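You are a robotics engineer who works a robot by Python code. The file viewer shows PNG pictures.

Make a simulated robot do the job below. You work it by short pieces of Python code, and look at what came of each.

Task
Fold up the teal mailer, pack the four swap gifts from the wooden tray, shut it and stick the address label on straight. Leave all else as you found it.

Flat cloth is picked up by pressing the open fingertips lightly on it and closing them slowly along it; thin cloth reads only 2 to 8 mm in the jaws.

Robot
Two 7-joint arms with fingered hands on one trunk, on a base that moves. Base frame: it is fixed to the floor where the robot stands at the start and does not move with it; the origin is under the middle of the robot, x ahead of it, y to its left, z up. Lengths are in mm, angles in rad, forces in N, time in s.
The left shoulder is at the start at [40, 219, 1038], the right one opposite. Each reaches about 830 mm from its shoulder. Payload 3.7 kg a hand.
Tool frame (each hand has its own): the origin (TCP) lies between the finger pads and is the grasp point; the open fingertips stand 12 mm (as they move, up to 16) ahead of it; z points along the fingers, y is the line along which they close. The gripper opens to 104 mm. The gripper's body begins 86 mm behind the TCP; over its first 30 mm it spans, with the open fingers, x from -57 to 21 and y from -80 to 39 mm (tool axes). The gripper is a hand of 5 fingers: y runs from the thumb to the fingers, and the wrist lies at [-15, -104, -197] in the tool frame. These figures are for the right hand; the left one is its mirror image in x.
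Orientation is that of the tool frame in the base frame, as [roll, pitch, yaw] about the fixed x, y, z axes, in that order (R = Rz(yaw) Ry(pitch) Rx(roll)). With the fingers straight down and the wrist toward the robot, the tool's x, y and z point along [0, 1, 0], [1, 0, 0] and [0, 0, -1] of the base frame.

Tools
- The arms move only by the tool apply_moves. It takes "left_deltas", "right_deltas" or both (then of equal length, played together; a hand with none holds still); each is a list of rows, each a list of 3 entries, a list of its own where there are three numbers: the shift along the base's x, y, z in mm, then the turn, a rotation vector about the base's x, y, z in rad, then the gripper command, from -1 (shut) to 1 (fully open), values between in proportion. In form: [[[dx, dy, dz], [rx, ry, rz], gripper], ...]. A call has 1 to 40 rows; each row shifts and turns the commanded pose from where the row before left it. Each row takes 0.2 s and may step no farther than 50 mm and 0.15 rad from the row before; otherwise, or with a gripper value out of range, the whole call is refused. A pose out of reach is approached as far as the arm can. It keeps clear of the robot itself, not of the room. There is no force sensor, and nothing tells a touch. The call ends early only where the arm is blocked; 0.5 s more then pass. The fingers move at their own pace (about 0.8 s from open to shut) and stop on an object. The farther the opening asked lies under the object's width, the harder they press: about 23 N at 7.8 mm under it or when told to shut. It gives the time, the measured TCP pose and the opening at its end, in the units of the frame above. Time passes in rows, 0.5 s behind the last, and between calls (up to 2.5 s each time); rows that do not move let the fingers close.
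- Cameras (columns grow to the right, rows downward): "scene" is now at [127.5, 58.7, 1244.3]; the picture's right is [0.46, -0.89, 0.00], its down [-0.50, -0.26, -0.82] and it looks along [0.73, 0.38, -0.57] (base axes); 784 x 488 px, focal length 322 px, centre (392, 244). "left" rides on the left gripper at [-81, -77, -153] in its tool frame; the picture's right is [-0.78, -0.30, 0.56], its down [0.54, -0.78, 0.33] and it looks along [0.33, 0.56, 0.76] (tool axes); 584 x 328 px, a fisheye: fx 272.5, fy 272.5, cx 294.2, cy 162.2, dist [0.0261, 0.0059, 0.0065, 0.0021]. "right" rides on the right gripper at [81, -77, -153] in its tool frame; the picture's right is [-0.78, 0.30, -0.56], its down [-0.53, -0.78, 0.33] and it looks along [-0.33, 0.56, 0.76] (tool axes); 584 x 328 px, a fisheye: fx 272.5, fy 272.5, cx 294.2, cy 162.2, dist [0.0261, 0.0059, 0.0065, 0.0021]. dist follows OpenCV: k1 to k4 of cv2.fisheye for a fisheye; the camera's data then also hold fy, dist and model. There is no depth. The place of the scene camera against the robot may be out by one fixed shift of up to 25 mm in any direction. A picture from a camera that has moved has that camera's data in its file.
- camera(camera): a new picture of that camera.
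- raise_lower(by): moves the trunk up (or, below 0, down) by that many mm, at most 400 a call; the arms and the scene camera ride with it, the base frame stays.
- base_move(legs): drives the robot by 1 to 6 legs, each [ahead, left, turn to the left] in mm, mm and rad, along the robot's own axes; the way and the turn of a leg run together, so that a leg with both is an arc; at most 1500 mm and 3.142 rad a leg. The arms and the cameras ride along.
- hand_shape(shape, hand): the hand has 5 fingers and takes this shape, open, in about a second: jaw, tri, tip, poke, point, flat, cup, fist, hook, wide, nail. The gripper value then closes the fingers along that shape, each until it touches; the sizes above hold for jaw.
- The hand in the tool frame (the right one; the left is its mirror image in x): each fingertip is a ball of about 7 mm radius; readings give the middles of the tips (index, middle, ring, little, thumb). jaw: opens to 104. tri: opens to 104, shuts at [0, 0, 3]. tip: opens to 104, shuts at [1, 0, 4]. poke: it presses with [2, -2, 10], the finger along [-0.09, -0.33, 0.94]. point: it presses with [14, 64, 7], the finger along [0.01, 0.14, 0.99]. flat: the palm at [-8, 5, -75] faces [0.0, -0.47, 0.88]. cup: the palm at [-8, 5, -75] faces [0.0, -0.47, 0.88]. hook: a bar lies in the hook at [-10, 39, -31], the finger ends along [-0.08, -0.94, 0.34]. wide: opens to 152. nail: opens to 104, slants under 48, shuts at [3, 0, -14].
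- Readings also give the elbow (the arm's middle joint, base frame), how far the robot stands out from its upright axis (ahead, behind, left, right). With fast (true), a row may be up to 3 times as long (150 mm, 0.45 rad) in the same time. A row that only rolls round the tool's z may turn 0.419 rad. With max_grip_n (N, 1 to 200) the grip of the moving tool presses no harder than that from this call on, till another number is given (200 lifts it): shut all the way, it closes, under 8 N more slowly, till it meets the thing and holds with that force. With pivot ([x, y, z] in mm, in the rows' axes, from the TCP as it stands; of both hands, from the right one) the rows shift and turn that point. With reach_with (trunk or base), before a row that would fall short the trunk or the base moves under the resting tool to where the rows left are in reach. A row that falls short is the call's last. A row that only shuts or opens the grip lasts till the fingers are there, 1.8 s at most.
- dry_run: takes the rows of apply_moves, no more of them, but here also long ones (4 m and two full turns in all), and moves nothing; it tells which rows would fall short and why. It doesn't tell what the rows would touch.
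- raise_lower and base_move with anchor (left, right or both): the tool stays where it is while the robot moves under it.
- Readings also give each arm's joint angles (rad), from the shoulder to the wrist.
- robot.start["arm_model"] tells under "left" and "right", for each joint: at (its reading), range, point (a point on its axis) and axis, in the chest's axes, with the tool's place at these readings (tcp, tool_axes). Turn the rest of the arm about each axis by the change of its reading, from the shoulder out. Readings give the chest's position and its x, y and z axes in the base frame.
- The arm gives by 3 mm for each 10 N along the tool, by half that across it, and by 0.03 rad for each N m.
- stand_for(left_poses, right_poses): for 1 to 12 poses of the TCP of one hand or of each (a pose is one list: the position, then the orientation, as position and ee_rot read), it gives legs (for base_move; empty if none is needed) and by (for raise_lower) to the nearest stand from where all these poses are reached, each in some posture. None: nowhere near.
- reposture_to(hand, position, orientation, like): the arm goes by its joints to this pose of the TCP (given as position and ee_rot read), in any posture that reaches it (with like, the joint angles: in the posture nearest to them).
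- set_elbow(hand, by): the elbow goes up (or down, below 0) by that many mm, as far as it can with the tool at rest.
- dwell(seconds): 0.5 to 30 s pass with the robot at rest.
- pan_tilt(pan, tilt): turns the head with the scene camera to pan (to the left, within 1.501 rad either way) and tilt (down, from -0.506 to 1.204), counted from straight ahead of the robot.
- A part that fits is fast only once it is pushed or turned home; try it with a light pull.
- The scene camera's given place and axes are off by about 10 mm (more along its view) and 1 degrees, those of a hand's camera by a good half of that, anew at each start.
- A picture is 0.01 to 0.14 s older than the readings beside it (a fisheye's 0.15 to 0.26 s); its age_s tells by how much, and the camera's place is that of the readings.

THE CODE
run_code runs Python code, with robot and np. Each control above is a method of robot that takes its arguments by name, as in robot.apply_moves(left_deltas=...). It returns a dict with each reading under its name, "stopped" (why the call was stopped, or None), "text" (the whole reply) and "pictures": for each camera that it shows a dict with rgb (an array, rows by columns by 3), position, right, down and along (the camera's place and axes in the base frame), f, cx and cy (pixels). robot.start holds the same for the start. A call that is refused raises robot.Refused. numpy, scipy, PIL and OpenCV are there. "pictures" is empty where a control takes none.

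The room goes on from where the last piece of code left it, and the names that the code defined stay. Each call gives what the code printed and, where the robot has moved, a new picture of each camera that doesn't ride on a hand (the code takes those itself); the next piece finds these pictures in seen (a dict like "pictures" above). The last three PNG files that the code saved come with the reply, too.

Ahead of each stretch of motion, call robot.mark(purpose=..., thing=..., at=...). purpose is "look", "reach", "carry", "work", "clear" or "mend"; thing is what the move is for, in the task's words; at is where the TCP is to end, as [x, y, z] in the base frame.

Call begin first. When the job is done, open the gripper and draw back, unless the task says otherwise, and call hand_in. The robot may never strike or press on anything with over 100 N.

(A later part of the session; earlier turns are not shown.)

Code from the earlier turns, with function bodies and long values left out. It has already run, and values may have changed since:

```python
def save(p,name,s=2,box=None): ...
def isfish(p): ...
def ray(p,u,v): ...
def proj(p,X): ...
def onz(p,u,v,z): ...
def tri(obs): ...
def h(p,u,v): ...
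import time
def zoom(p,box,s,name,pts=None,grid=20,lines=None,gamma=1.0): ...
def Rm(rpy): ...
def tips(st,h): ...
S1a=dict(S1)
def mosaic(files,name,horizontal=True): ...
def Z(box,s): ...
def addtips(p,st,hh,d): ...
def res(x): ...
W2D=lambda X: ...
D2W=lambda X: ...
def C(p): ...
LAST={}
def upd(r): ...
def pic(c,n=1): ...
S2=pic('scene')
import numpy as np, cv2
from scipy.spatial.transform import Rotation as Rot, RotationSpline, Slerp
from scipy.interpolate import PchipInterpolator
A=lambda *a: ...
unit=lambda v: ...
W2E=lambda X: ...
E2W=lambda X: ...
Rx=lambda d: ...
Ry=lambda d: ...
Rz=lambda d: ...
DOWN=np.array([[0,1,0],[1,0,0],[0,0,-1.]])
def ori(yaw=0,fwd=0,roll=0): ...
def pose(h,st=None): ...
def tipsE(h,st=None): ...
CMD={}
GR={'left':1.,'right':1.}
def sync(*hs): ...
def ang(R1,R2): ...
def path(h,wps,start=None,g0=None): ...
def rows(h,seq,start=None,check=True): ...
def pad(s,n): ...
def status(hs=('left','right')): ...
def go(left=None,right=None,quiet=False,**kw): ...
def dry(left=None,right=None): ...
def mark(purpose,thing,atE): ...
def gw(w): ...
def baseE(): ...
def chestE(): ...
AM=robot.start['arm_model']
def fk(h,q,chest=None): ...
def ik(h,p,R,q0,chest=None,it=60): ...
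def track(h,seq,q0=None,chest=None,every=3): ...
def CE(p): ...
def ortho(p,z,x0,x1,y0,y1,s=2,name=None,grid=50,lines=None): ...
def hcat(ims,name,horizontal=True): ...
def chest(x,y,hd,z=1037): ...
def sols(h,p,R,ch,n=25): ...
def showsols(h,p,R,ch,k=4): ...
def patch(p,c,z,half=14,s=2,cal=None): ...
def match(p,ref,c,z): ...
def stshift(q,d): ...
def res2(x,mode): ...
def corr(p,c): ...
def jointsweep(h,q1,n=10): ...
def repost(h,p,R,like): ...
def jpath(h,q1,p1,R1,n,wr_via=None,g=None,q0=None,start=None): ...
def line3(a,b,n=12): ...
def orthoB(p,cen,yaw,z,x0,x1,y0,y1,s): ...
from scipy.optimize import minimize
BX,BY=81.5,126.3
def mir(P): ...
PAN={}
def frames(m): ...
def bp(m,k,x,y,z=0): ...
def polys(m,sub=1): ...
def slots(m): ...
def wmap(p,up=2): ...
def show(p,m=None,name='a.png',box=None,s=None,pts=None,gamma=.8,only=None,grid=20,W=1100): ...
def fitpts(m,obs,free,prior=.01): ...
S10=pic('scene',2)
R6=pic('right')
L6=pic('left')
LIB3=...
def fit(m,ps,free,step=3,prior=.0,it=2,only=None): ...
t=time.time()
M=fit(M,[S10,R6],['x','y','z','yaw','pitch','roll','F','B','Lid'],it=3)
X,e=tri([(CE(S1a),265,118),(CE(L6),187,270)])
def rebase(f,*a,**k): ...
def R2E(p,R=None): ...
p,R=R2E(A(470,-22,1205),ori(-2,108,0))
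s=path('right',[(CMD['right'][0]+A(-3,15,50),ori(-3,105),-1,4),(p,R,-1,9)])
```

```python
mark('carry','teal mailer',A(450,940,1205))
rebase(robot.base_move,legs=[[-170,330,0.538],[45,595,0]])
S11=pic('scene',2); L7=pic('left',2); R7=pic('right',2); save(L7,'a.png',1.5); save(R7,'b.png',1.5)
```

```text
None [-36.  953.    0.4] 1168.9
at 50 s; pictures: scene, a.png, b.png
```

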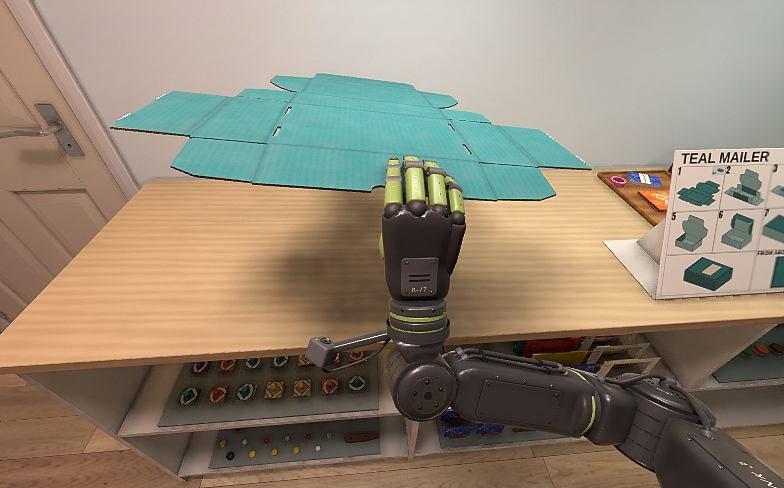

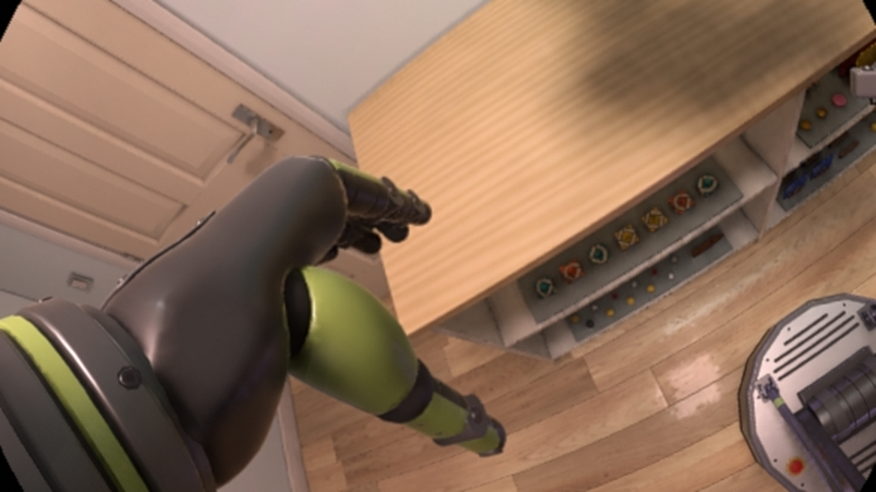

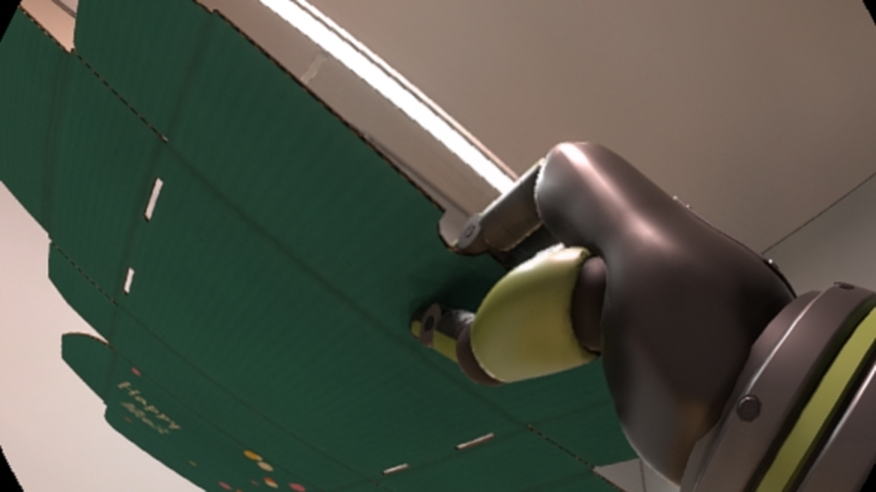

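```python
ortho(S11,850,380,1100,100,1700,0.95,'a.png',grid=100)
hcat([ortho(S11,850,410,470,900,1500,2.4,grid=20),ortho(L7,850,410,470,900,1500,2.4,grid=20)],'b.png',False)
p,R=pose('right'); print(p)
M.update(x=p[0]+110,y=p[1]+22,z=p[2]+2,yaw=0,pitch=0,roll=7,F=-9,B=-4,Lid=-1)
M=fit(M,[S11,R7],['x','y','z','yaw','pitch','roll','F','B','Lid'],it=3)
show(S11,M,'c.png')
T=frames(M); print('TCP in F panel',T['F'][0].T@(p-T['F'][1]))
```

```text
[ 431.4  925.8 1207. ]
{'x': 546.1, 'y': 947.1, 'z': 1205.8, 'yaw': 0.3, 'pitch': 2.5, 'roll': 6.9, 'F': -7.4, 'B': -3.4, 'Lid': 0.6}
c.png box (87, 52, 612, 219) s 2.1
TCP in F panel [-114.6  -21.     3. ]
at 50 s; pictures: a.png, b.png, c.png
```

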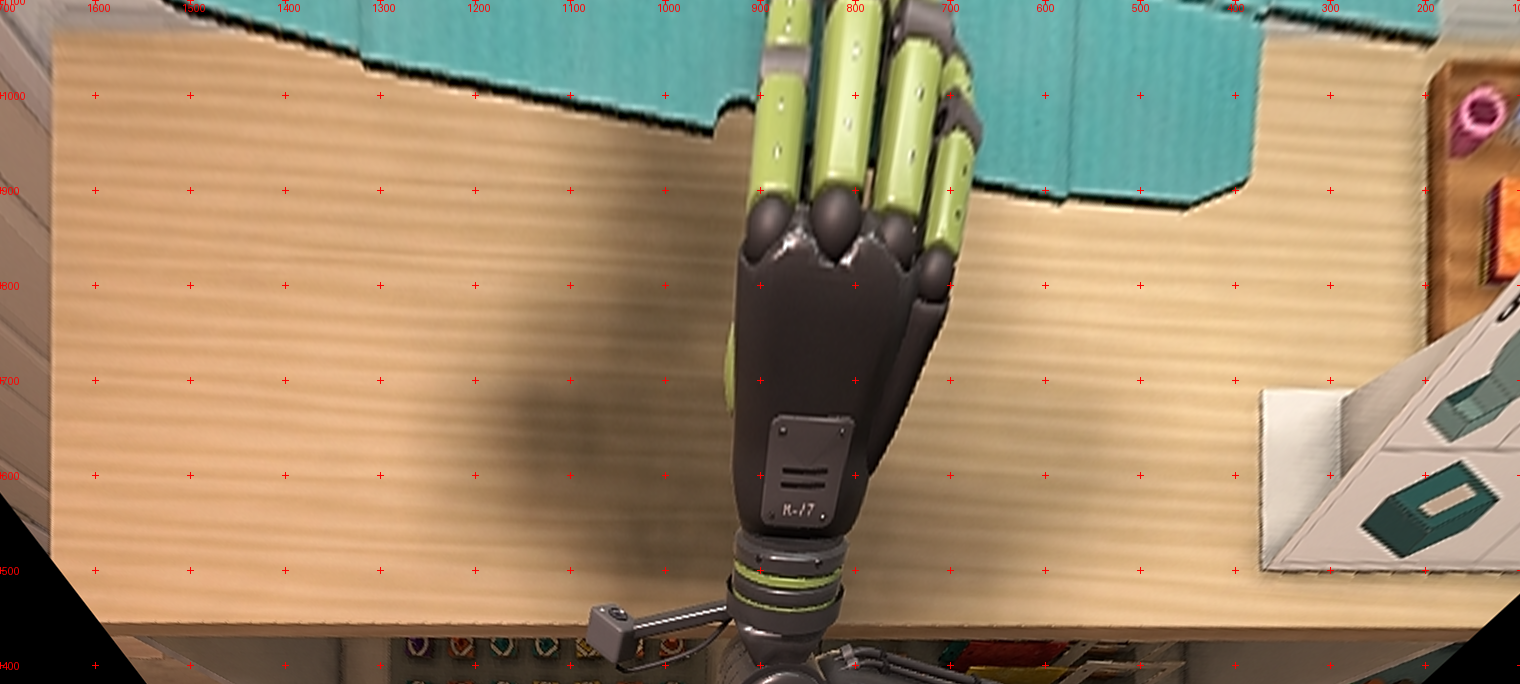

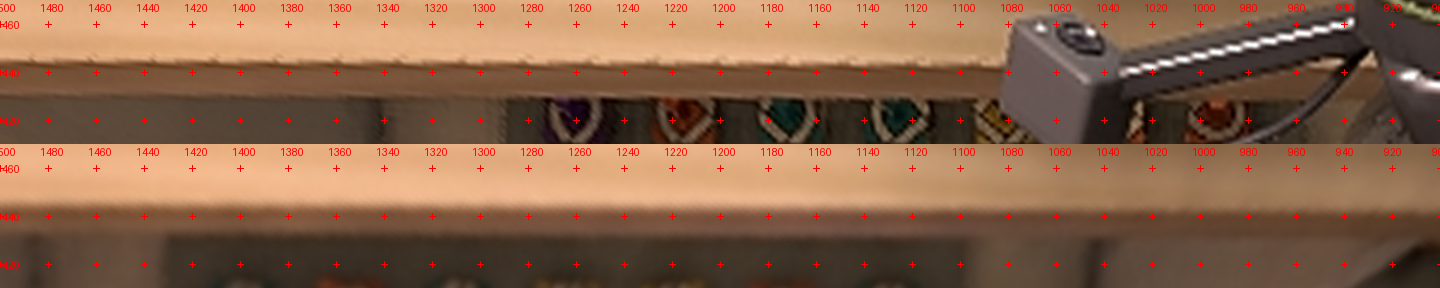

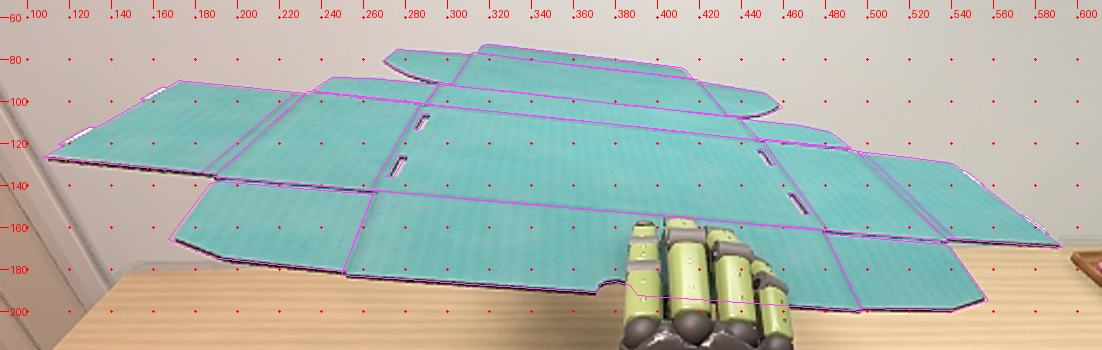

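```python
mark('reach','teal mailer (lid)',A(700,1150,870))
r=upd(robot.hand_shape(shape='flat',hand='left')); print(r['stopped'],r['left_fingertips'],r['left_gripper_width']); status()
L8=pic('left',2); save(L8,'a.png',1.5)
# knuckle and outline of the shut right hand in the tool frame
p,R=pose('right')
for n,(a,b) in dict(knuckle=((395,209),(383,112))).items():
    X,e=tri([(CE(S11),*a),(CE(R7),*b)]); print(n,R.T@(X-p),e)
c=CE(S2); p,R=pose('left',S2['st'])
def ontool(c,p,R,u,v,x): 
    o=R.T@(c['position']-p); d=R.T@ray(c,u,v); return o+d*(x-o[0])/d[0]
print(R.T@(c['position']-p))
```

```text
None [[-10.7, 93.9, -21.3], [11.4, 101.6, -15.6], [31.5, 93.9, -18.8], [53.5, 70.7, -30.2], [-48.1, 52.1, -44.4]] 0.3
left at [ 260.9 1371.9 1229.2] err [ 0.4  1.6 -1.3] rot err [-0.1 -0.   0. ] w 0.3 elbow [ -67. 1468. 1253.] q [0.84, 1.92, -0.07, 1.97, 1.94, -1.56, 0.36]
right at [ 430.8  929.6 1205.5] err [-0.6  3.8 -1.5] rot err [-0.1 -0.1 -0.1] w 0.0 elbow [236. 637. 973.] q [0.84, 0.37, -1.25, 2.06, 1.6, 1.3, -1.7]
knuckle [  5.4  32.3 -77.5] [array([-0.8, -0.5]), array([1.3, 0.8])]
[-265.  -287.3 -197.4]
at 51 s; pictures: scene, a.png
```

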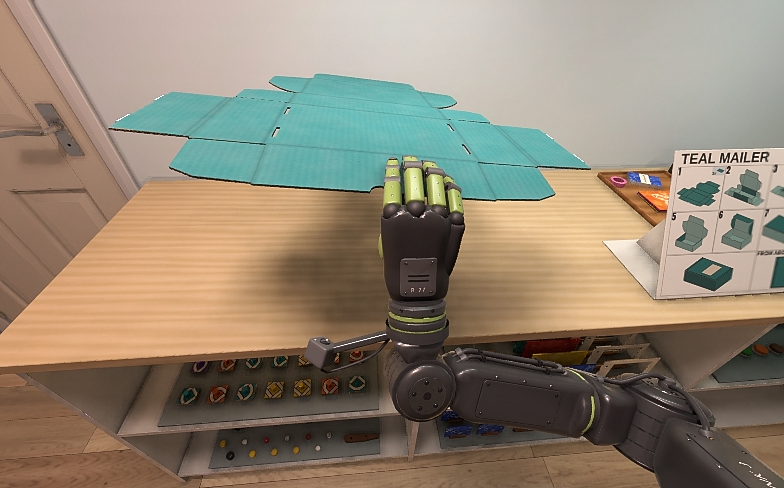

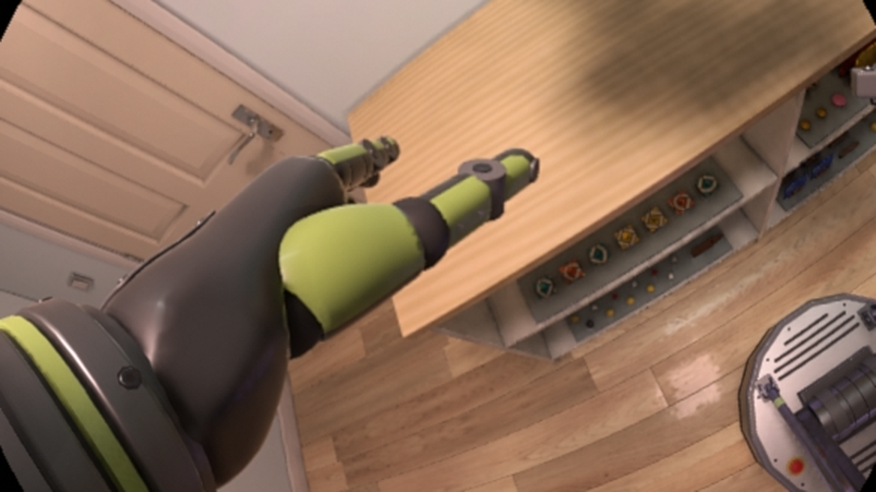

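```python
O=A(496,950,852)
FLAT=A(LAST['left_fingertips'])
def tipl(h,i,T): v=T[i].copy(); v[0]*=(1 if h=='left' else -1); return v
def flatR(yaw,pitch,roll=0):
    "flat hand, fingers pointing along yaw, pitched (up +), rolled about the fingers (right-handed)"
    return Rz(yaw)@Ry(-pitch)@Rx(roll)@Ry(-40.6)@DOWN
def at(P,R,v): return A(P)-R@A(v)
def backarc(th,r,y,off=9):
    t=np.radians(th); return O+A(BX+r*np.cos(t)+off*np.sin(t),y,r*np.sin(t)-off*np.cos(t))
iL=FLAT[0]
Lw=[]
for th,r,y,pt in[(None,0,0,-26),(25,150,146,-20),(50,135,142,-14),(75,120,136,-12),(100,115,133,-12),(122,115,133,-14)]:
    R=flatR(-88,pt); P=O+A(235,146,12) if th is None else backarc(th,r,y); Lw.append((at(P,R,iL),R))
for yw,pt,P in[(-50,-5,(-135,85,-12)),(-50,-25,(-62,85,55)),(-50,-15,(-68,185,-12)),(-80,-25,(-20,135,55))]:
    R=flatR(yw,pt); Lw.append((at(O+A(P),R,FLAT[1]),R))
Rw=[(A(381.5,929,846),ori(0,96)),(A(325,929,846),ori(0,96)),(O+A(0,-30,10),ori(10,12)),(O+A(0,-30,10),ori(10,-12))]
def evalstand(ch,verbose=False):
    w=[]
    for h,W,q in(('left',Lw,[1.6,.6,-1.5,1.2,2.0,-1.2,-.9]),('right',Rw,[.86,.82,-1.47,1.5,1.22,1.09,-.15])):
        lo,hi=np.array(AM[h]['range']).T
        for p,R in W:
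            best=(-9,None)
            for qq in (q,[1.9,.6,-1.9,1.6,1.3,-1.1,1.3],[.9,.7,-1.2,1.5,1.6,-.5,-.5]):
                q2,e=ik(h,p,R,qq,ch); m=np.minimum(q2-lo,hi-q2).min() if e<.01 else -e
                if m>best[0]: best=(m,q2)
            q=best[1]; w.append(best[0])
            if verbose: print(h,p.round(0),'%.2f'%best[0],np.round(q,2).tolist(),fk(h,q,ch)[2][3].round(0))
    return np.round(w,2)
for c in[(60,1130,-30,1168),(60,1130,-30,1100),(50,1100,-25,1100),(40,1060,-20,1100),(70,1130,-30,1060)]:
    print(c,evalstand(chest(*c)).tolist())
evalstand(chest(50,1100,-25,1100),True)
```

```text
(60, 1130, -30, 1168) [0.74, 0.65, 0.52, 0.42, 0.32, 0.26, 0.2, -0.52, 0.11, 0.17, 0.68, 0.64, 0.66, 0.67]
(60, 1130, -30, 1100) [0.76, 0.67, 0.53, 0.43, 0.33, 0.36, 0.04, -1.03, -0.29, 0.07, 0.82, 0.71, 0.59, 0.65]
(50, 1100, -25, 1100) [0.69, 0.72, 0.6, 0.51, 0.44, 0.41, 0.03, -1.05, -0.19, 0.17, 0.72, 0.7, 0.54, 0.67]
(40, 1060, -20, 1100) [0.1, 0.51, 0.63, 0.55, 0.49, 0.46, 0.03, -0.9, 0.02, 0.28, 0.56, 0.62, 0.52, 0.67]
(70, 1130, -30, 1060) [0.77, 0.67, 0.54, 0.44, 0.34, 0.39, -0.19, -1.95, -0.64, -0.04, 0.64, 0.53, 0.52, 0.69]
left [ 739. 1182.  820.] 0.69 [1.11, 0.82, -0.96, 0.73, 2.06, -1.3, -1.43] [ 462. 1391. 1010.]
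left [ 725. 1177.  854.] 0.72 [1.06, 0.9, -0.89, 0.89, 2.14, -1.28, -1.38] [ 450. 1417. 1010.]
left [ 679. 1167.  889.] 0.60 [0.91, 1.07, -0.81, 1.23, 2.27, -1.14, -1.28] [ 419. 1466. 1010.]
left [ 625. 1159.  902.] 0.51 [0.77, 1.22, -0.76, 1.54, 2.35, -0.97, -1.23] [ 388. 1505. 1023.]
left [ 575. 1156.  903.] 0.44 [0.64, 1.36, -0.74, 1.78, 2.42, -0.82, -1.22] [ 362. 1534. 1047.]
left [ 532. 1158.  893.] 0.41 [0.55, 1.48, -0.75, 1.95, 2.45, -0.69, -1.24] [ 343. 1550. 1072.]
left [ 305. 1084.  768.] 0.03 [0.26, 1.02, -1.75, 2.48, 1.96, 1.19, -1.55] [ 328. 1498.  925.]
left [ 365. 1099.  865.] -1.05 [0.3, 1.39, -0.88, 2.49, 0.16, -1.17, 1.16] [ 339. 1546. 1037.]
left [ 365. 1193.  782.] -0.19 [-0.09, 1.61, -1.23, 2.49, -1.13, -0.83, 1.97] [ 318. 1565. 1096.]
left [ 449. 1175.  865.] 0.17 [0.84, 1.7, -1.21, 2.35, 1.92, -0.41, -0.67] [ 302. 1572. 1121.]
right [382. 929. 846.] 0.72 [-0.14, 0.32, -0.77, 1.71, 0.43, 0.99, -0.42] [-71. 817. 796.]
right [325. 929. 846.] 0.70 [-0.31, 0.39, -0.74, 1.82, 0.37, 1.05, -0.41] [-122.  816.  811.]
right [496. 920. 862.] 0.54 [1.02, 0.45, -1.17, 1.97, 0.58, -1.23, 0.76] [173. 666. 953.]
right [496. 920. 862.] 0.67 [1.76, 0.28, -1.89, 1.64, 1.41, -0.98, 0.84] [ 241.  691. 1153.]
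at 51 s; pictures: none, as the robot has not moved
```

```python
def leg(x,y,hd,frm=None):
    b=baseE() if frm is None else A(frm); ph=np.radians(hd-b[2]); v=Rz(-(b[2]+hd)/2)@A(x-b[0],y-b[1],0)/np.sinc(ph/2/np.pi)
    return [float(v[0]),float(v[1]),float(ph)]
mark('carry','teal mailer',A(381,929,846))
rebase(robot.base_move,legs=[leg(60,1120,-28)])
upd(robot.pan_tilt(pan=0.2,tilt=0.8)); status()
Rr=Rx(-4)@ori(0,106)
sr=path('right',[(A(400,915,1080),Rx(-2)@ori(-8,108),-1,7),(A(382,929,955),Rr,-1,6)])
R=flatR(-88,-26); pl=at(O+A(235,146,13),R,iL)
sl=path('left',[(pl+A(-40,130,110),flatR(-70,-30),1,9),(pl+A(0,45,14),R,1,5)])
dry(left=sl,right=sr); track('left',sl,every=4); track('right',sr,every=4)
```

```text
None [  57.2 1114.8  -27.6] 1168.4
left at [ 518.7 1345.4 1230.7] err [-0.1  0.   0.1] rot err [0. 0. 0.] w 0.3 elbow [ 275. 1585. 1254.] q [0.84, 1.92, -0.06, 1.97, 1.94, -1.56, 0.36]
right at [ 461.4  876.1 1206.7] err [-0.2 -0.  -0.1] rot err [0. 0. 0.] w 0.0 elbow [151. 707. 970.] q [0.84, 0.37, -1.25, 2.05, 1.6, 1.3, -1.7]
every row is in reach
left fingertips at the last pose, as now bent (base frame): [[-474.0, 1269.0, 879.0], [-451.0, 1279.0, 881.0], [-447.0, 1302.0, 883.0], [-455.0, 1335.0, 886.0], [-525.0, 1268.0, 895.0]]
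right fingertips at the last pose, as now bent (base frame): [[-514.0, 867.0, 959.0], [-501.0, 857.0, 959.0], [-490.0, 845.0, 958.0], [-484.0, 826.0, 955.0], [-508.0, 865.0, 947.0]]
3 [ 617. 1338. 1077.] elb [ 301. 1586. 1205.] wr [ 548. 1438. 1264.] q [1.12, 1.8, -0.9, 1.87, 1.91, -1.05, -0.22] margin 0.64 j4 
7 [ 687. 1318.  956.] elb [ 372. 1553. 1160.] wr [ 645. 1448. 1133.] q [1.05, 1.52, -1.14, 1.48, 2.2, -0.92, -0.95] margin 0.67 j5 
11 [ 727. 1269.  867.] elb [ 440. 1480. 1098.] wr [ 719. 1416. 1036.] q [1.01, 1.16, -1.15, 1.0, 2.33, -1.09, -1.43] margin 0.53 j5 
13 [ 739. 1227.  835.] elb [ 468. 1422. 1073.] wr [ 748. 1378.  999.] q [1.04, 0.94, -1.15, 0.72, 2.32, -1.22, -1.61] margin 0.54 j5 
3 [ 420.  902. 1137.] elb [100. 690. 957.] wr [267. 931. 976.] q [0.73, 0.5, -1.42, 2.11, 1.4, 1.32, -1.44] margin 0.41 j4 
7 [ 396.  918. 1060.] elb [ 70. 681. 953.] wr [239. 915. 901.] q [0.67, 0.58, -1.57, 2.0, 1.21, 1.39, -1.13] margin 0.52 j4 
11 [383. 928. 977.] elb [ 60. 692. 939.] wr [223. 907. 822.] q [0.61, 0.56, -1.67, 1.78, 1.08, 1.5, -0.94] margin 0.51 j6 
12 [382. 929. 955.] elb [ 60. 697. 934.] wr [221. 903. 802.] q [0.59, 0.55, -1.69, 1.7, 1.06, 1.53, -0.88] margin 0.48 j6
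at 54 s; pictures: scene
```

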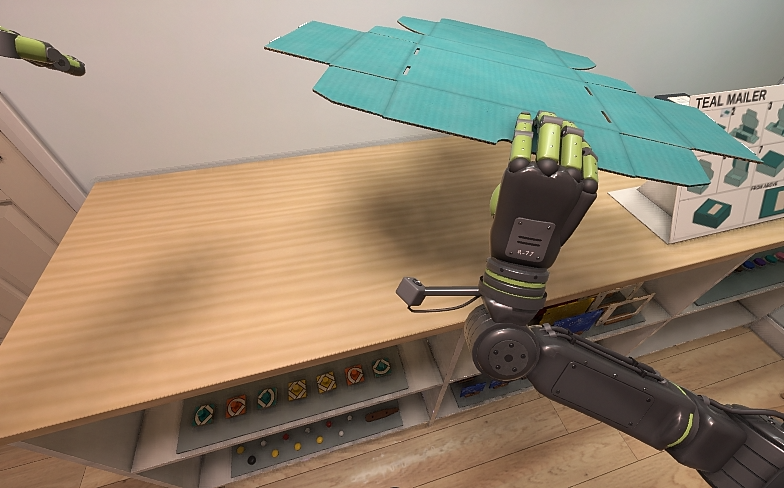

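```python
sr=path('right',[(A(400,915,1080),Rx(-2)@ori(-8,108),-1,8),(A(382,929,955),Rr,-1,7)])
sl=path('left',[(pl+A(-40,130,110),flatR(-70,-30),1,9),(pl+A(0,40,14),R,1,5),(pl+A(0,0,1),R,1,3)])
mark('carry','teal mailer',A(381,929,846))
go(left=sl,right=sr); print(tipsE('left')-O)
S12=pic('scene',2); L9=pic('left',2); R8=pic('right',2)
p,R_=pose('right'); M.update(x=p[0]+114,y=p[1]+21,z=p[2]-5,yaw=0,pitch=4.5,roll=3)
M=fit(M,[S12,R8,L9],['x','y','z','yaw','pitch','roll','F','B','Lid'],it=2)
show(S12,M,'a.png',box=(100,120,660,400)); show(L9,M,'b.png',W=900,box=(0,0,584,328))
```

```text
left at [ 738.1 1180.4  821.8] err [-0.6 -1.4  0.1] rot err [-0.1  0.3  0.1] w 0.3 elbow [ 470. 1406. 1061.] q [1.01, 0.87, -1.1, 0.77, 2.24, -1.14, -1.53]
right at [382.2 925.4 955. ] err [ 0.2 -3.6  0. ] rot err [ 0.2 -0.   0. ] w 0.0 elbow [ 56. 697. 931.] q [0.58, 0.56, -1.67, 1.71, 1.05, 1.52, -0.87]
[[234.4 145.5  13.1]
 [255.5 132.9  14.9]
 [278.2 143.8  17.5]
 [299.4 170.5  19.6]
 [203.3 186.1  29.6]]
{'x': 497.1, 'y': 951.2, 'z': 950.9, 'yaw': 2.3, 'pitch': 3.6, 'roll': 2.9, 'F': -9.1, 'B': -4.5, 'Lid': 2.1}
a.png box (100, 120, 660, 400) s 2.0
b.png box (0, 0, 584, 328) s 1.5
at 59 s; pictures: scene, a.png, b.png
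```

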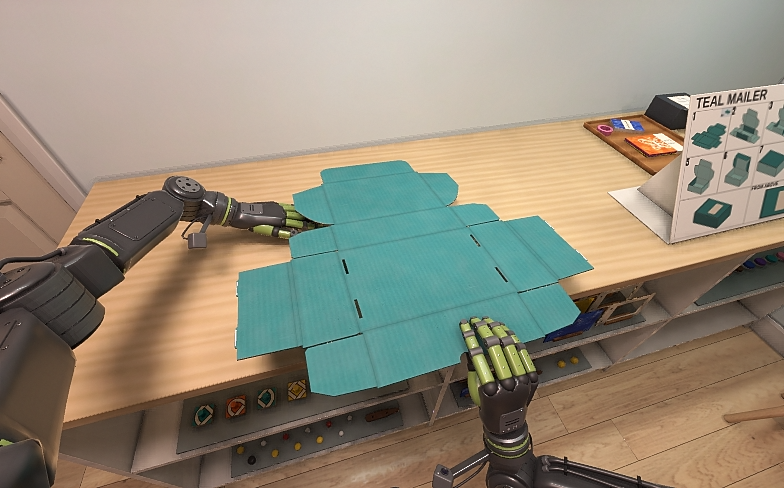

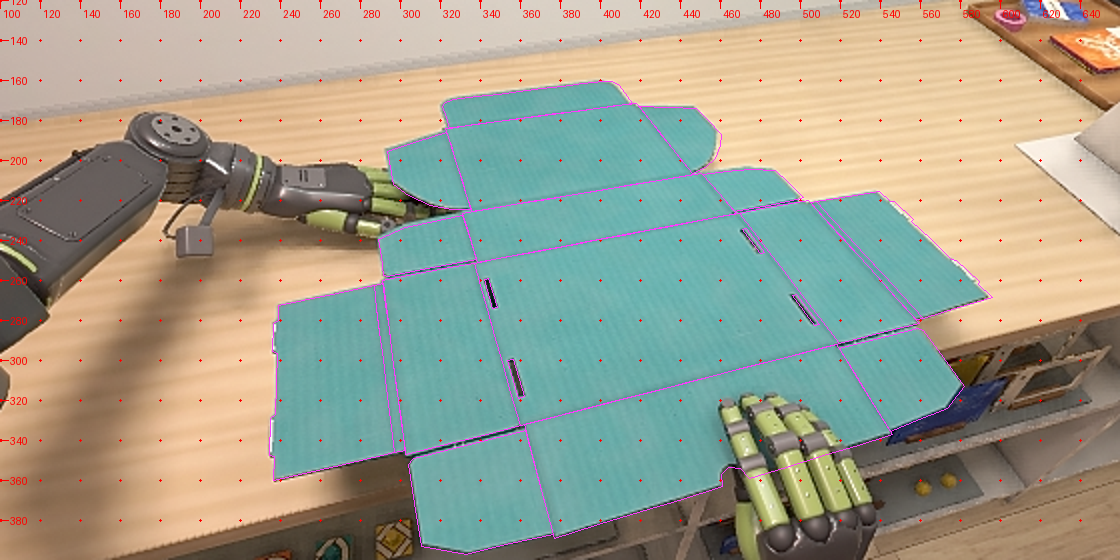

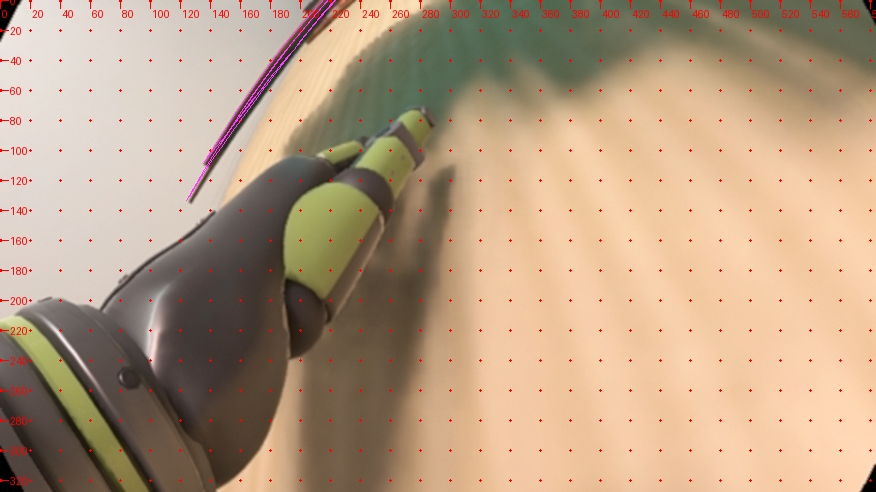

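```python
print(LAST['left_fingertips'])
FLAT=A(LAST['left_fingertips']); iL=FLAT[0]
s1=path('right',[(A(381.5,927,880),Rx(-2)@ori(-2,101),-1,4),(A(381.5,927,847),ori(-2,96),-1,4),(None,None,gw(44),2),(None,None,gw(44),1)])
s2=path('right',[(A(316,929,849),ori(-2,93),gw(44),3),(A(330,926,935),ori(0,68),gw(30),4),(A(430,921,950),ori(6,36),-1,5),(O+A(-2,-30,45),ori(10,12),-1,4)],start=s1[-1][:2],g0=gw(44))
dry(right=s1+s2); track('right',s1+s2,every=2)
```

```text
[[-11.0, 92.8, -20.4], [9.6, 106.2, -18.8], [32.7, 97.2, -24.0], [54.8, 72.6, -32.7], [-40.7, 56.6, -46.8]]
right hand would fall short: row 23, 24, 25, 26, 27 (row 23: joint 5 at its end (1 is at the shoulder); short by 8.0 mm and 0.035 rad; another posture of the arm reaches the last pose; with reach_with the robot looks for a place from which the rows are in reach)
right fingertips at the last pose, as now bent (base frame): [[-440.0, 952.0, 894.0], [-426.0, 943.0, 893.0], [-413.0, 934.0, 897.0], [-399.0, 925.0, 909.0], [-441.0, 938.0, 893.0]]
1 [382. 928. 911.] elb [ 56. 714. 918.] wr [214. 908. 765.] q [0.53, 0.5, -1.69, 1.57, 1.05, 1.58, -0.83] margin 0.43 j6 
3 [382. 927. 880.] elb [ 54. 728. 908.] wr [207. 913. 740.] q [0.49, 0.46, -1.69, 1.47, 1.07, 1.61, -0.8] margin 0.40 j6 
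5 [382. 927. 858.] elb [ 52. 736. 902.] wr [201. 916. 726.] q [0.46, 0.44, -1.7, 1.41, 1.09, 1.62, -0.76] margin 0.39 j6 
7 [382. 927. 847.] elb [ 49. 737. 901.] wr [196. 919. 723.] q [0.45, 0.44, -1.7, 1.41, 1.12, 1.61, -0.75] margin 0.40 j6 
9 [382. 927. 847.] elb [ 49. 737. 901.] wr [196. 919. 723.] q [0.45, 0.44, -1.7, 1.41, 1.12, 1.61, -0.75] margin 0.40 j6 
11 [350. 928. 847.] elb [ 28. 728. 903.] wr [162. 920. 726.] q [0.41, 0.5, -1.72, 1.5, 1.09, 1.62, -0.8] margin 0.39 j6 
13 [316. 929. 849.] elb [  5. 717. 908.] wr [124. 921. 735.] q [0.37, 0.57, -1.75, 1.6, 1.07, 1.63, -0.85] margin 0.38 j6 
15 [320. 928. 890.] elb [-17. 679. 939.] wr [108. 917. 820.] q [0.41, 0.74, -1.74, 1.98, 1.26, 1.37, -1.04] margin 0.53 j4 
17 [330. 926. 935.] elb [-26. 655. 965.] wr [108. 911. 912.] q [0.46, 0.85, -1.68, 2.32, 1.61, 1.17, -1.32] margin 0.19 j4 
19 [361. 924. 944.] elb [ -1. 642. 981.] wr [140. 900. 971.] q [0.59, 0.84, -1.58, 2.45, 2.13, 1.07, -1.58] margin 0.07 j4 
21 [409. 922. 949.] elb [  59.  633. 1007.] wr [ 201.  889. 1025.] q [0.84, 0.76, -1.49, 2.42, 2.74, 1.07, -1.8] margin 0.09 j4 
22 [430. 921. 950.] elb [ 200.  671. 1246.] wr [ 232.  885. 1048.] q [1.89, 0.38, -2.44, 2.37, 2.84, 1.25, -0.89] margin 0.02 j5 ERR 0.08
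23 [447. 921. 946.] elb [ 219.  729. 1311.] wr [ 260.  888. 1068.] q [2.1, 0.18, -2.55, 2.3, 2.84, 1.11, -0.63] margin 0.02 j3 ERR 0.28
24 [464. 920. 934.] elb [ 227.  770. 1339.] wr [ 288.  902. 1085.] q [2.19, 0.05, -2.55, 2.22, 2.84, 0.93, -0.49] margin 0.02 j3 ERR 0.48
25 [479. 920. 917.] elb [ 236.  810. 1352.] wr [ 316.  921. 1093.] q [2.25, -0.07, -2.55, 2.12, 2.84, 0.76, -0.33] margin 0.02 j3 ERR 0.61
26 [494. 920. 897.] elb [ 245.  835. 1350.] wr [ 347.  935. 1094.] q [2.25, -0.16, -2.55, 2.0, 2.84, 0.57, -0.21] margin 0.02 j3 ERR 0.68
at 59 s; pictures: scene
```

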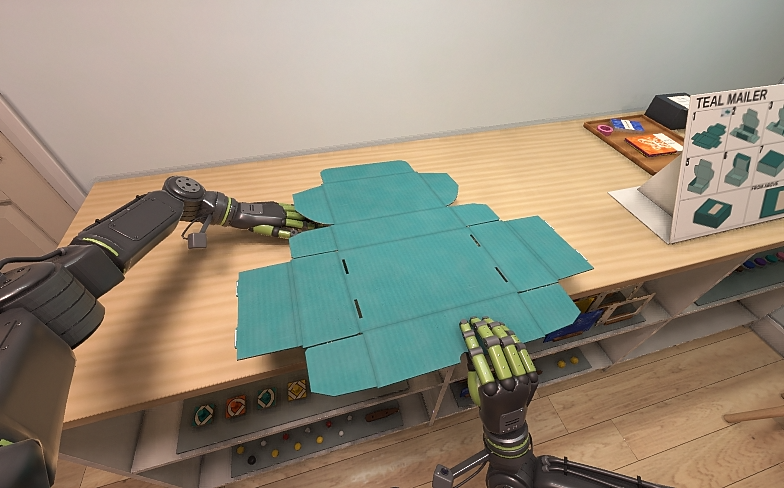

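```python
mark('carry','teal mailer',A(381,927,847))
s1=path('right',[(A(381.5,927,880),Rx(-2)@ori(-2,101),-1,4),(A(381.5,927,847),ori(-2,96),-1,4),(None,None,gw(44),2),(None,None,gw(44),1),(A(316,929,849),ori(0,93),gw(44),3)])
go(right=s1)
S13=pic('scene',2); L10=pic('left',2); R9=pic('right',2)
M.update(x=496,y=950,z=858,yaw=0,pitch=-6,roll=0,F=0,B=0,Lid=0)
M=fit(M,[S13,R9,L10],['x','y','z','yaw','pitch','roll','F','B','Lid','Wl'],it=3)
show(S13,M,'a.png',box=(150,160,620,430)); print(tipsE('left')-O)
```

```text
right at [314.3 925.6 848.9] err [-1.7 -3.4 -0.1] rot err [0.1 0.1 0. ] w 42.8 elbow [  2. 709. 912.] q [0.39, 0.6, -1.77, 1.61, 1.07, 1.63, -0.81]
{'x': 494.1, 'y': 941.8, 'z': 859.1, 'yaw': -1.8, 'pitch': -6.4, 'roll': 0.0, 'F': -4.0, 'B': -2.1, 'Lid': 3.6, 'Wl': 4.5}
a.png box (150, 160, 620, 430) s 2.3
[[233.7 146.1  11.6]
 [255.3 134.7  11.6]
 [277.5 144.4  15.9]
 [298.8 170.1  20. ]
 [202.5 186.6  28.1]]
at 63 s; pictures: scene, a.png
```

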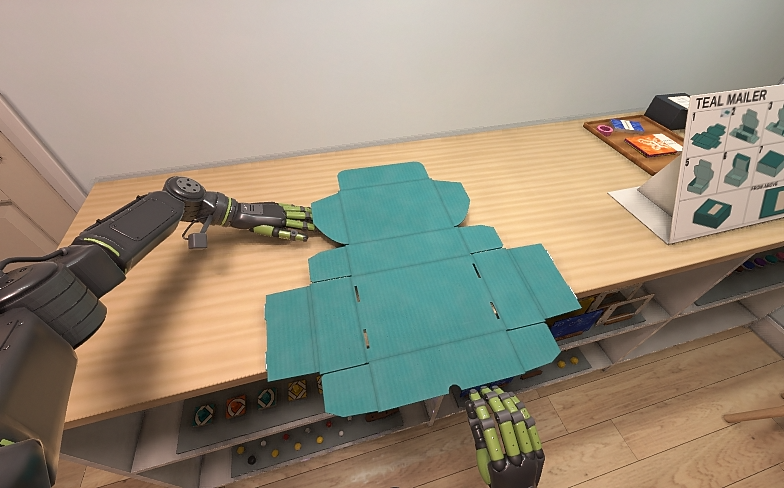

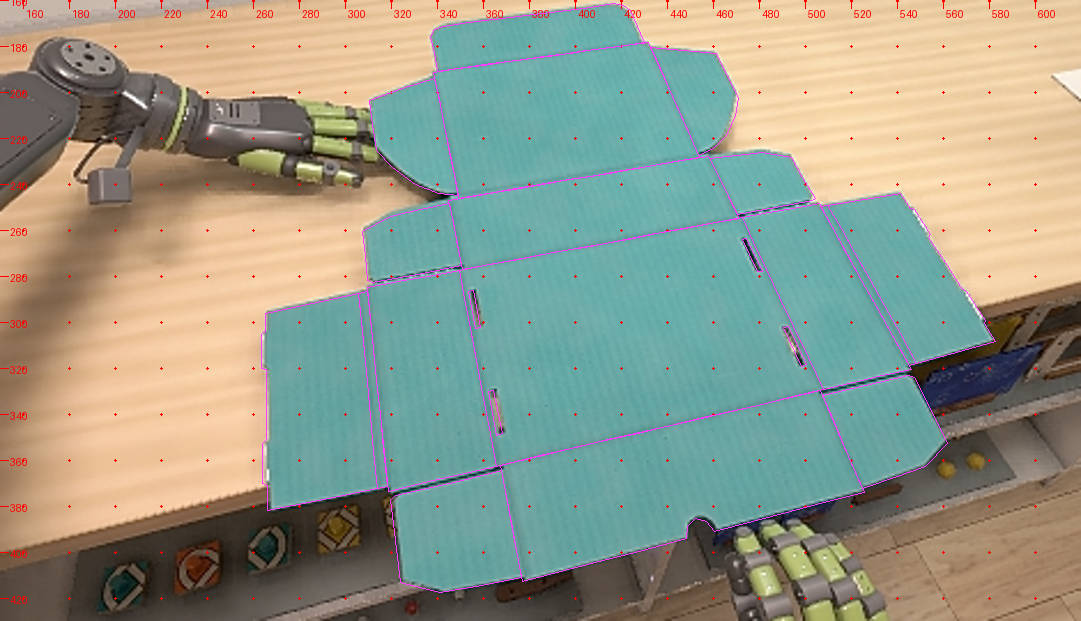

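```python
O=A(494,942,852); YB=-1.8
B2E=lambda *v: O+Rz(YB)@A(*v)
def jpath2(h,qs,n,p1,R1,gs=None,start=None):
    "rows along a smooth joint path through qs, ending exactly at p1,R1"
    qs=[A(LAST[h+'_joint angles'])]+[A(q) for q in qs] if start is None else [A(q) for q in qs]
    p0,R0=start or CMD[h]; ts=np.linspace(0,1,240); Q=PchipInterpolator(np.linspace(0,1,len(qs)),np.array(qs))(ts)
    F_=[fk(h,q)[:2] for q in Q]
    e0=Rot.from_matrix(R0@F_[0][1].T).as_rotvec(); e1=Rot.from_matrix(R1@F_[-1][1].T).as_rotvec()
    Rs=[Rot.from_rotvec(e0*(1-t)+e1*t).as_matrix()@f[1] for t,f in zip(ts,F_)]
    Ps=np.array([f[0]+(p0-F_[0][0])*(1-t)+(p1-F_[-1][0])*t for t,f in zip(ts,F_)])
    cum=np.r_[0,np.cumsum([max(ang(Rs[i],Rs[i+1])/.14,np.linalg.norm(Ps[i+1]-Ps[i])/42,np.abs(Q[i+1]-Q[i]).max()/.22) for i in range(len(ts)-1)])]
    n=n or int(np.ceil(cum[-1])); sl=Slerp(ts,Rot.from_matrix(np.array(Rs))); out=[]; gs=gs or [GR[h]]*2
    for k in range(1,n+1):
        t=min(1,np.interp(cum[-1]*k/n,cum,ts)); out.append((A([np.interp(t,ts,Ps[:,j]) for j in range(3)]),sl(t).as_matrix(),float(np.interp(k/n,np.linspace(0,1,len(gs)),gs))))
    return out
ph=B2E(-2,-30,50); Rh=ori(10,12)
for qq in([1.3,.4,-1.45,1.8,1.0,-1.0,.8],[1.0,.45,-1.17,1.97,.58,-1.23,.76]):
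    q1,e=ik('right',ph,Rh,qq); print(np.round(q1,2).tolist())
    s=jpath2('right',[q1],None,ph,Rh,[gw(44),gw(20),-1]); print(len(s)); dry(right=s)
    print(np.array([np.r_[p,p+R@A(0,-30,10),p+R@A(-55,10,-10)] for p,R,_ in s]).round(0)[::2])
```

```text
[1.23, 0.53, -1.5, 1.96, 0.6, -1.0, 0.96]
17
right hand would fall short: row 16, 17 (row 16: joint 3, 5 at its end (1 is at the shoulder); short by 17.0 mm and 0.087 rad; another posture of the arm reaches the last pose; with reach_with the robot looks for a place from which the rows are in reach)
right fingertips at the last pose, as now bent (base frame): [[-425.0, 967.0, 904.0], [-409.0, 959.0, 904.0], [-396.0, 951.0, 908.0], [-382.0, 943.0, 920.0], [-445.0, 913.0, 892.0]]
[[ 335.  950.  854.  345.  951.  825.  332.  894.  864.]
 [ 365.  991.  862.  373.  994.  831.  377.  937.  873.]
 [ 387. 1027.  863.  391. 1029.  832.  413.  978.  875.]
 [ 404. 1051.  858.  402. 1050.  827.  440. 1008.  870.]
 [ 420. 1056.  850.  412. 1050.  820.  462. 1018.  859.]
 [ 438. 1039.  845.  424. 1028.  819.  481. 1001.  851.]
 [ 458. 1003.  850.  438.  992.  829.  496.  962.  856.]
 [ 477.  959.  870.  453.  949.  852.  506.  911.  878.]
 [ 491.  912.  902.  464.  907.  886.  508.  859.  914.]]
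[0.97, 0.48, -1.19, 1.96, 0.56, -1.14, 0.71]
16
right hand would fall short: row 15, 16 (row 15: joint 3, 5 at its end (1 is at the shoulder); short by 17.0 mm and 0.087 rad; another posture of the arm reaches the last pose; with reach_with the robot looks for a place from which the rows are in reach)
right fingertips at the last pose, as now bent (base frame): [[-425.0, 967.0, 904.0], [-409.0, 959.0, 904.0], [-396.0, 951.0, 908.0], [-382.0, 944.0, 920.0], [-445.0, 913.0, 892.0]]
[[ 337.  952.  854.  348.  953.  824.  334.  896.  864.]
 [ 372.  997.  861.  380.  999.  830.  384.  943.  873.]
 [ 400. 1034.  862.  402. 1034.  830.  424.  984.  875.]
 [ 422. 1055.  857.  419. 1052.  826.  456. 1011.  871.]
 [ 443. 1052.  851.  433. 1044.  822.  482. 1013.  862.]
 [ 463. 1026.  851.  447. 1015.  826.  501.  985.  861.]
 [ 479.  984.  864.  458.  973.  843.  512.  939.  873.]
 [ 489.  936.  887.  464.  929.  870.  512.  885.  898.]]
at 63 s; pictures: scene
```

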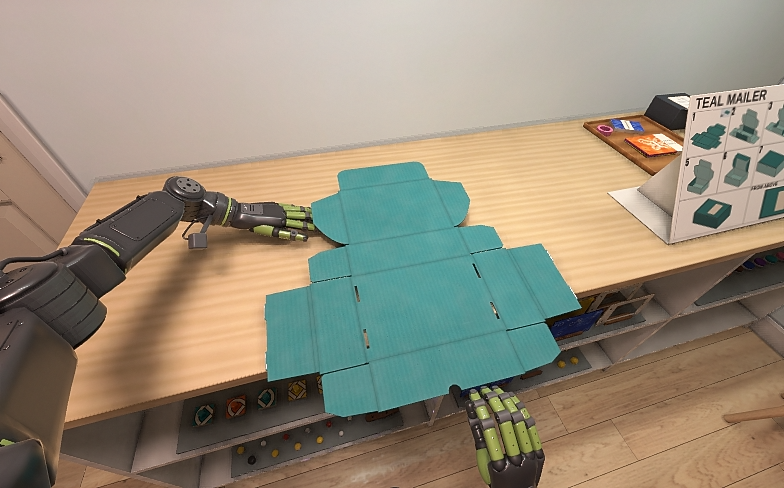

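```python
def flipsearch(h,vias,p1,R1,gs,eps=np.arange(-16,17,2),show=True):
    s0=jpath2(h,vias,None,p1,R1,gs); n=len(s0); sx=1 if h=='right' else -1; wv=A(-15*sx,-104,-197); av=A(0,.6,.8)
    q=A(LAST[h+'_joint angles']); best=None
    Q=PchipInterpolator(np.linspace(0,1,len(vias)+1),np.array([q]+list(vias)))(np.linspace(0,1,200)); i0=np.abs(Q[:,5]).argmin(); P0,R0,_,axs=fk(h,Q[i0])
    k0=int(np.argmin([ang(R0,R) for _,R,_ in s0])); side=np.cross(axs[5],R0@av); out=[]
    for e in eps:
        s=[]
        for k,(p,R,g) in enumerate(s0):
            b=np.sin(np.pi/2*((k+1)/(k0+1) if k<=k0 else (n-1-k)/(n-1-k0)))**2
            Rn=Rot.from_rotvec(side*np.radians(e)*b).as_matrix()@R; s.append((p+R@wv-Rn@wv,Rn,g))
        t=robot.dry_run(**{h+'_deltas':rows(h,s,check=False)})['text']; ok=t.startswith('every'); out.append((e,ok,s))
        if show: print(e,'OK' if ok else t[24:95])
    return out
q1,e=ik('right',ph,Rh,[1.0,.45,-1.17,1.97,.58,-1.23,.76])
qa,e=ik('right',A(325,965,935),ori(14,80),LAST['right_joint angles']); print(np.round(qa,2).tolist())
qb=A(.78,.52,-1.15,2.1,.85,0,-.1); print(fk('right',qb)[0])
out=flipsearch('right',[qa,qb,q1],ph,Rh,[gw(44),gw(20),-1])
print(np.array([np.r_[p,p+R@A(0,-30,10),p+R@A(-55,10,-10)] for p,R,_ in out[8][2]]).round(0)[::2])
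```

```text
[0.57, 0.81, -1.8, 2.14, 1.27, 1.16, -0.95]
[ 447.3 1055.5 1069.2]
-16 ort: row 19, 20 (row 19: joint 3, 5 at its end (1 is at the shoulder); 
-14 ort: row 19, 20 (row 19: joint 3, 5 at its end (1 is at the shoulder); 
-12 ort: row 19, 20 (row 19: joint 3, 5 at its end (1 is at the shoulder); 
-10 ort: row 19, 20 (row 19: joint 3, 5 at its end (1 is at the shoulder); 
-8 ort: row 19, 20 (row 19: joint 3, 5 at its end (1 is at the shoulder); 
-6 ort: row 19, 20 (row 19: joint 3, 5 at its end (1 is at the shoulder); 
-4 ort: row 19, 20 (row 19: joint 3, 5 at its end (1 is at the shoulder); 
-2 ort: row 19, 20 (row 19: joint 3, 5 at its end (1 is at the shoulder); 
0 ort: row 19, 20 (row 19: joint 3, 5 at its end (1 is at the shoulder); 
2 ort: row 19, 20 (row 19: joint 3, 5 at its end (1 is at the shoulder); 
4 ort: row 19, 20 (row 19: joint 3, 5 at its end (1 is at the shoulder); 
6 ort: row 19, 20 (row 19: joint 3, 5 at its end (1 is at the shoulder); 
8 ort: row 19, 20 (row 19: joint 3, 5 at its end (1 is at the shoulder); 
10 ort: row 19, 20 (row 19: joint 3, 5 at its end (1 is at the shoulder); 
12 ort: row 19, 20 (row 19: joint 3, 5 at its end (1 is at the shoulder); 
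14 ort: row 19, 20 (row 19: joint 3, 5 at its end (1 is at the shoulder); 
16 ort: row 19, 20 (row 19: joint 3, 5 at its end (1 is at the shoulder); 
[[ 316.  911.  878.  325.  912.  848.  304.  857.  886.]
 [ 323.  950.  934.  329.  953.  903.  324.  894.  943.]
 [ 348.  997.  956.  354.  997.  925.  361.  944.  971.]
 [ 386. 1032. 1018.  395. 1033.  988.  408.  984. 1038.]
 [ 427. 1053. 1077.  435. 1051. 1046.  455. 1010. 1100.]
 [ 452. 1057. 1057.  454. 1051. 1026.  486. 1018. 1080.]
 [ 468. 1045. 1013.  462. 1035.  984.  505. 1006. 1033.]
 [ 482. 1017.  974.  469. 1006.  948.  518.  975.  989.]
 [ 491.  979.  941.  471.  968.  918.  521.  932.  953.]
 [ 493.  935.  913.  468.  928.  895.  515.  884.  925.]]
at 63 s; pictures: scene
```

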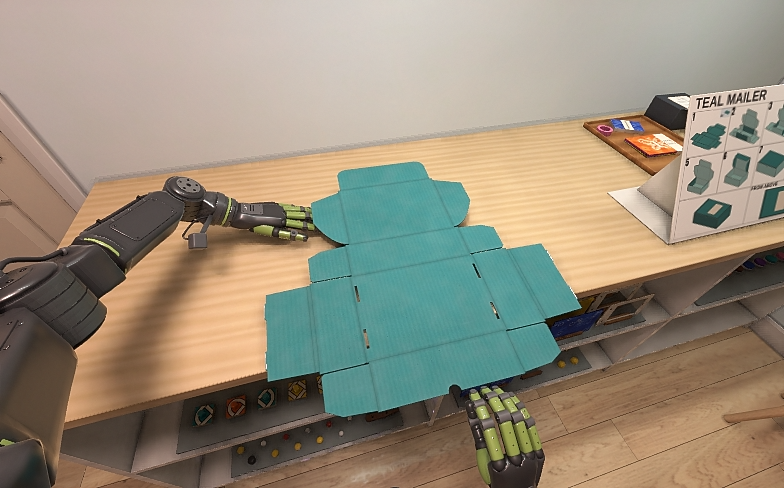

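```python
mark('reach','teal mailer (hold its base)',B2E(-2,-30,10))
s=path('right',[(A(318,928,905),ori(3,88),gw(40),2),(A(375,945,990),ori(12,76),gw(10),4)])
go(right=s)
pt=B2E(-8,-30,105); q1,e=ik('right',pt,Rh,[1.3,.45,-1.45,1.97,.9,-1.1,.76]); print(np.round(q1,2).tolist())
jointsweep('right',q1,5)
repost('right',pt,Rh,q1)
```

```text
right at [374.3 943.6 992.1] err [-0.7 -1.4  2.1] rot err [-0.   0.1 -0.1] w 12.7 elbow [ 14. 637. 991.] q [0.69, 0.84, -1.66, 2.3, 1.61, 1.0, -1.11]
[1.3, 0.54, -1.4, 2.03, 0.73, -1.12, 0.91]
0.0 [374. 941. 992.] fing [ 399.  946. 1052.] thumb [369. 940. 926.] cam [194. 986. 954.] elb [ 16. 636. 992.]
0.2 [ 373. 1023. 1005.] fing [ 395. 1041. 1064.] thumb [ 367. 1017.  939.] cam [191. 982. 973.] elb [  49.  634. 1003.]
0.4 [ 371. 1060.  977.] fing [ 396. 1095. 1027.] thumb [ 355. 1040.  917.] cam [206. 968. 993.] elb [  82.  633. 1018.]
0.6 [ 391. 1046.  940.] fing [ 427. 1091.  971.] thumb [ 361. 1011.  892.] cam [ 241.  964. 1021.] elb [ 113.  635. 1039.]
0.8 [435. 990. 927.] fing [ 487. 1029.  939.] thumb [387. 957. 896.] cam [ 295.  971. 1053.] elb [ 142.  638. 1065.]
1.0 [485. 912. 957.] fing [550. 924. 961.] thumb [424. 902. 934.] cam [ 365.  973. 1091.] elb [ 167.  643. 1095.]
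None
right at [484.7 912.1 956.6] err [-0.4 -0.1 -0.4] rot err [-0.1  0.1 -0.1] w 10.5 elbow [ 165.  645. 1100.] q [1.31, 0.55, -1.41, 2.03, 0.73, -1.11, 0.92]
at 68 s; pictures: scene
```

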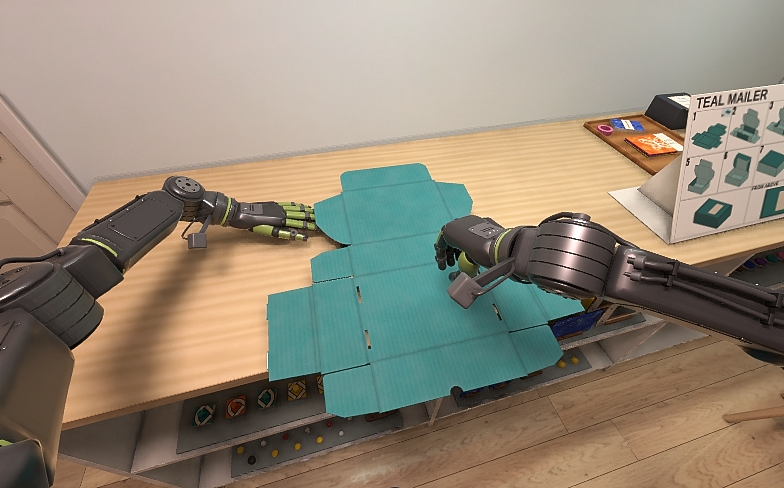

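```python
O=A(494,938,852); YB=-2.8
Rh=ori(8,20)
mark('reach','teal mailer (hold its base)',B2E(6,-30,8.5))
sr=path('right',[(B2E(5,-30,30),Rh,-1,4),(B2E(6,-30,8.5),Rh,-1,3)])
go(right=sr); print(LAST['right_fingertips'])
S14=pic('scene',2); L11=pic('left',2); R10=pic('right',2)
M.update(x=494,y=938,z=852,yaw=-2.8,pitch=0,roll=0,F=0,B=6,Lid=4,Wl=4)
M=fit(M,[S14,R10,L11],['x','y','yaw','pitch','B','Lid'],it=2)
show(S14,M,'a.png',box=(150,160,620,430)); show(R10,M,'b.png',W=900,box=(0,0,584,328))
```

```text
right at [498.9 906.4 862.7] err [ 0.3 -1.3  2.2] rot err [-0.2  0.2  0.1] w 0.1 elbow [ 136.  653. 1027.] q [1.03, 0.56, -1.47, 1.94, 0.27, -0.9, 1.04]
[[6.8, 4.7, 4.3], [-10.1, 3.1, 1.8], [-27.0, 3.4, 0.6], [-43.6, 6.0, -12.0], [-1.4, 2.4, -0.1]]
{'x': 495.3, 'y': 937.2, 'yaw': -3.4, 'pitch': -0.4, 'B': 5.3, 'Lid': 3.8}
a.png box (150, 160, 620, 430) s 2.3
b.png box (0, 0, 584, 328) s 1.5
at 70 s; pictures: scene, a.png, b.png
```

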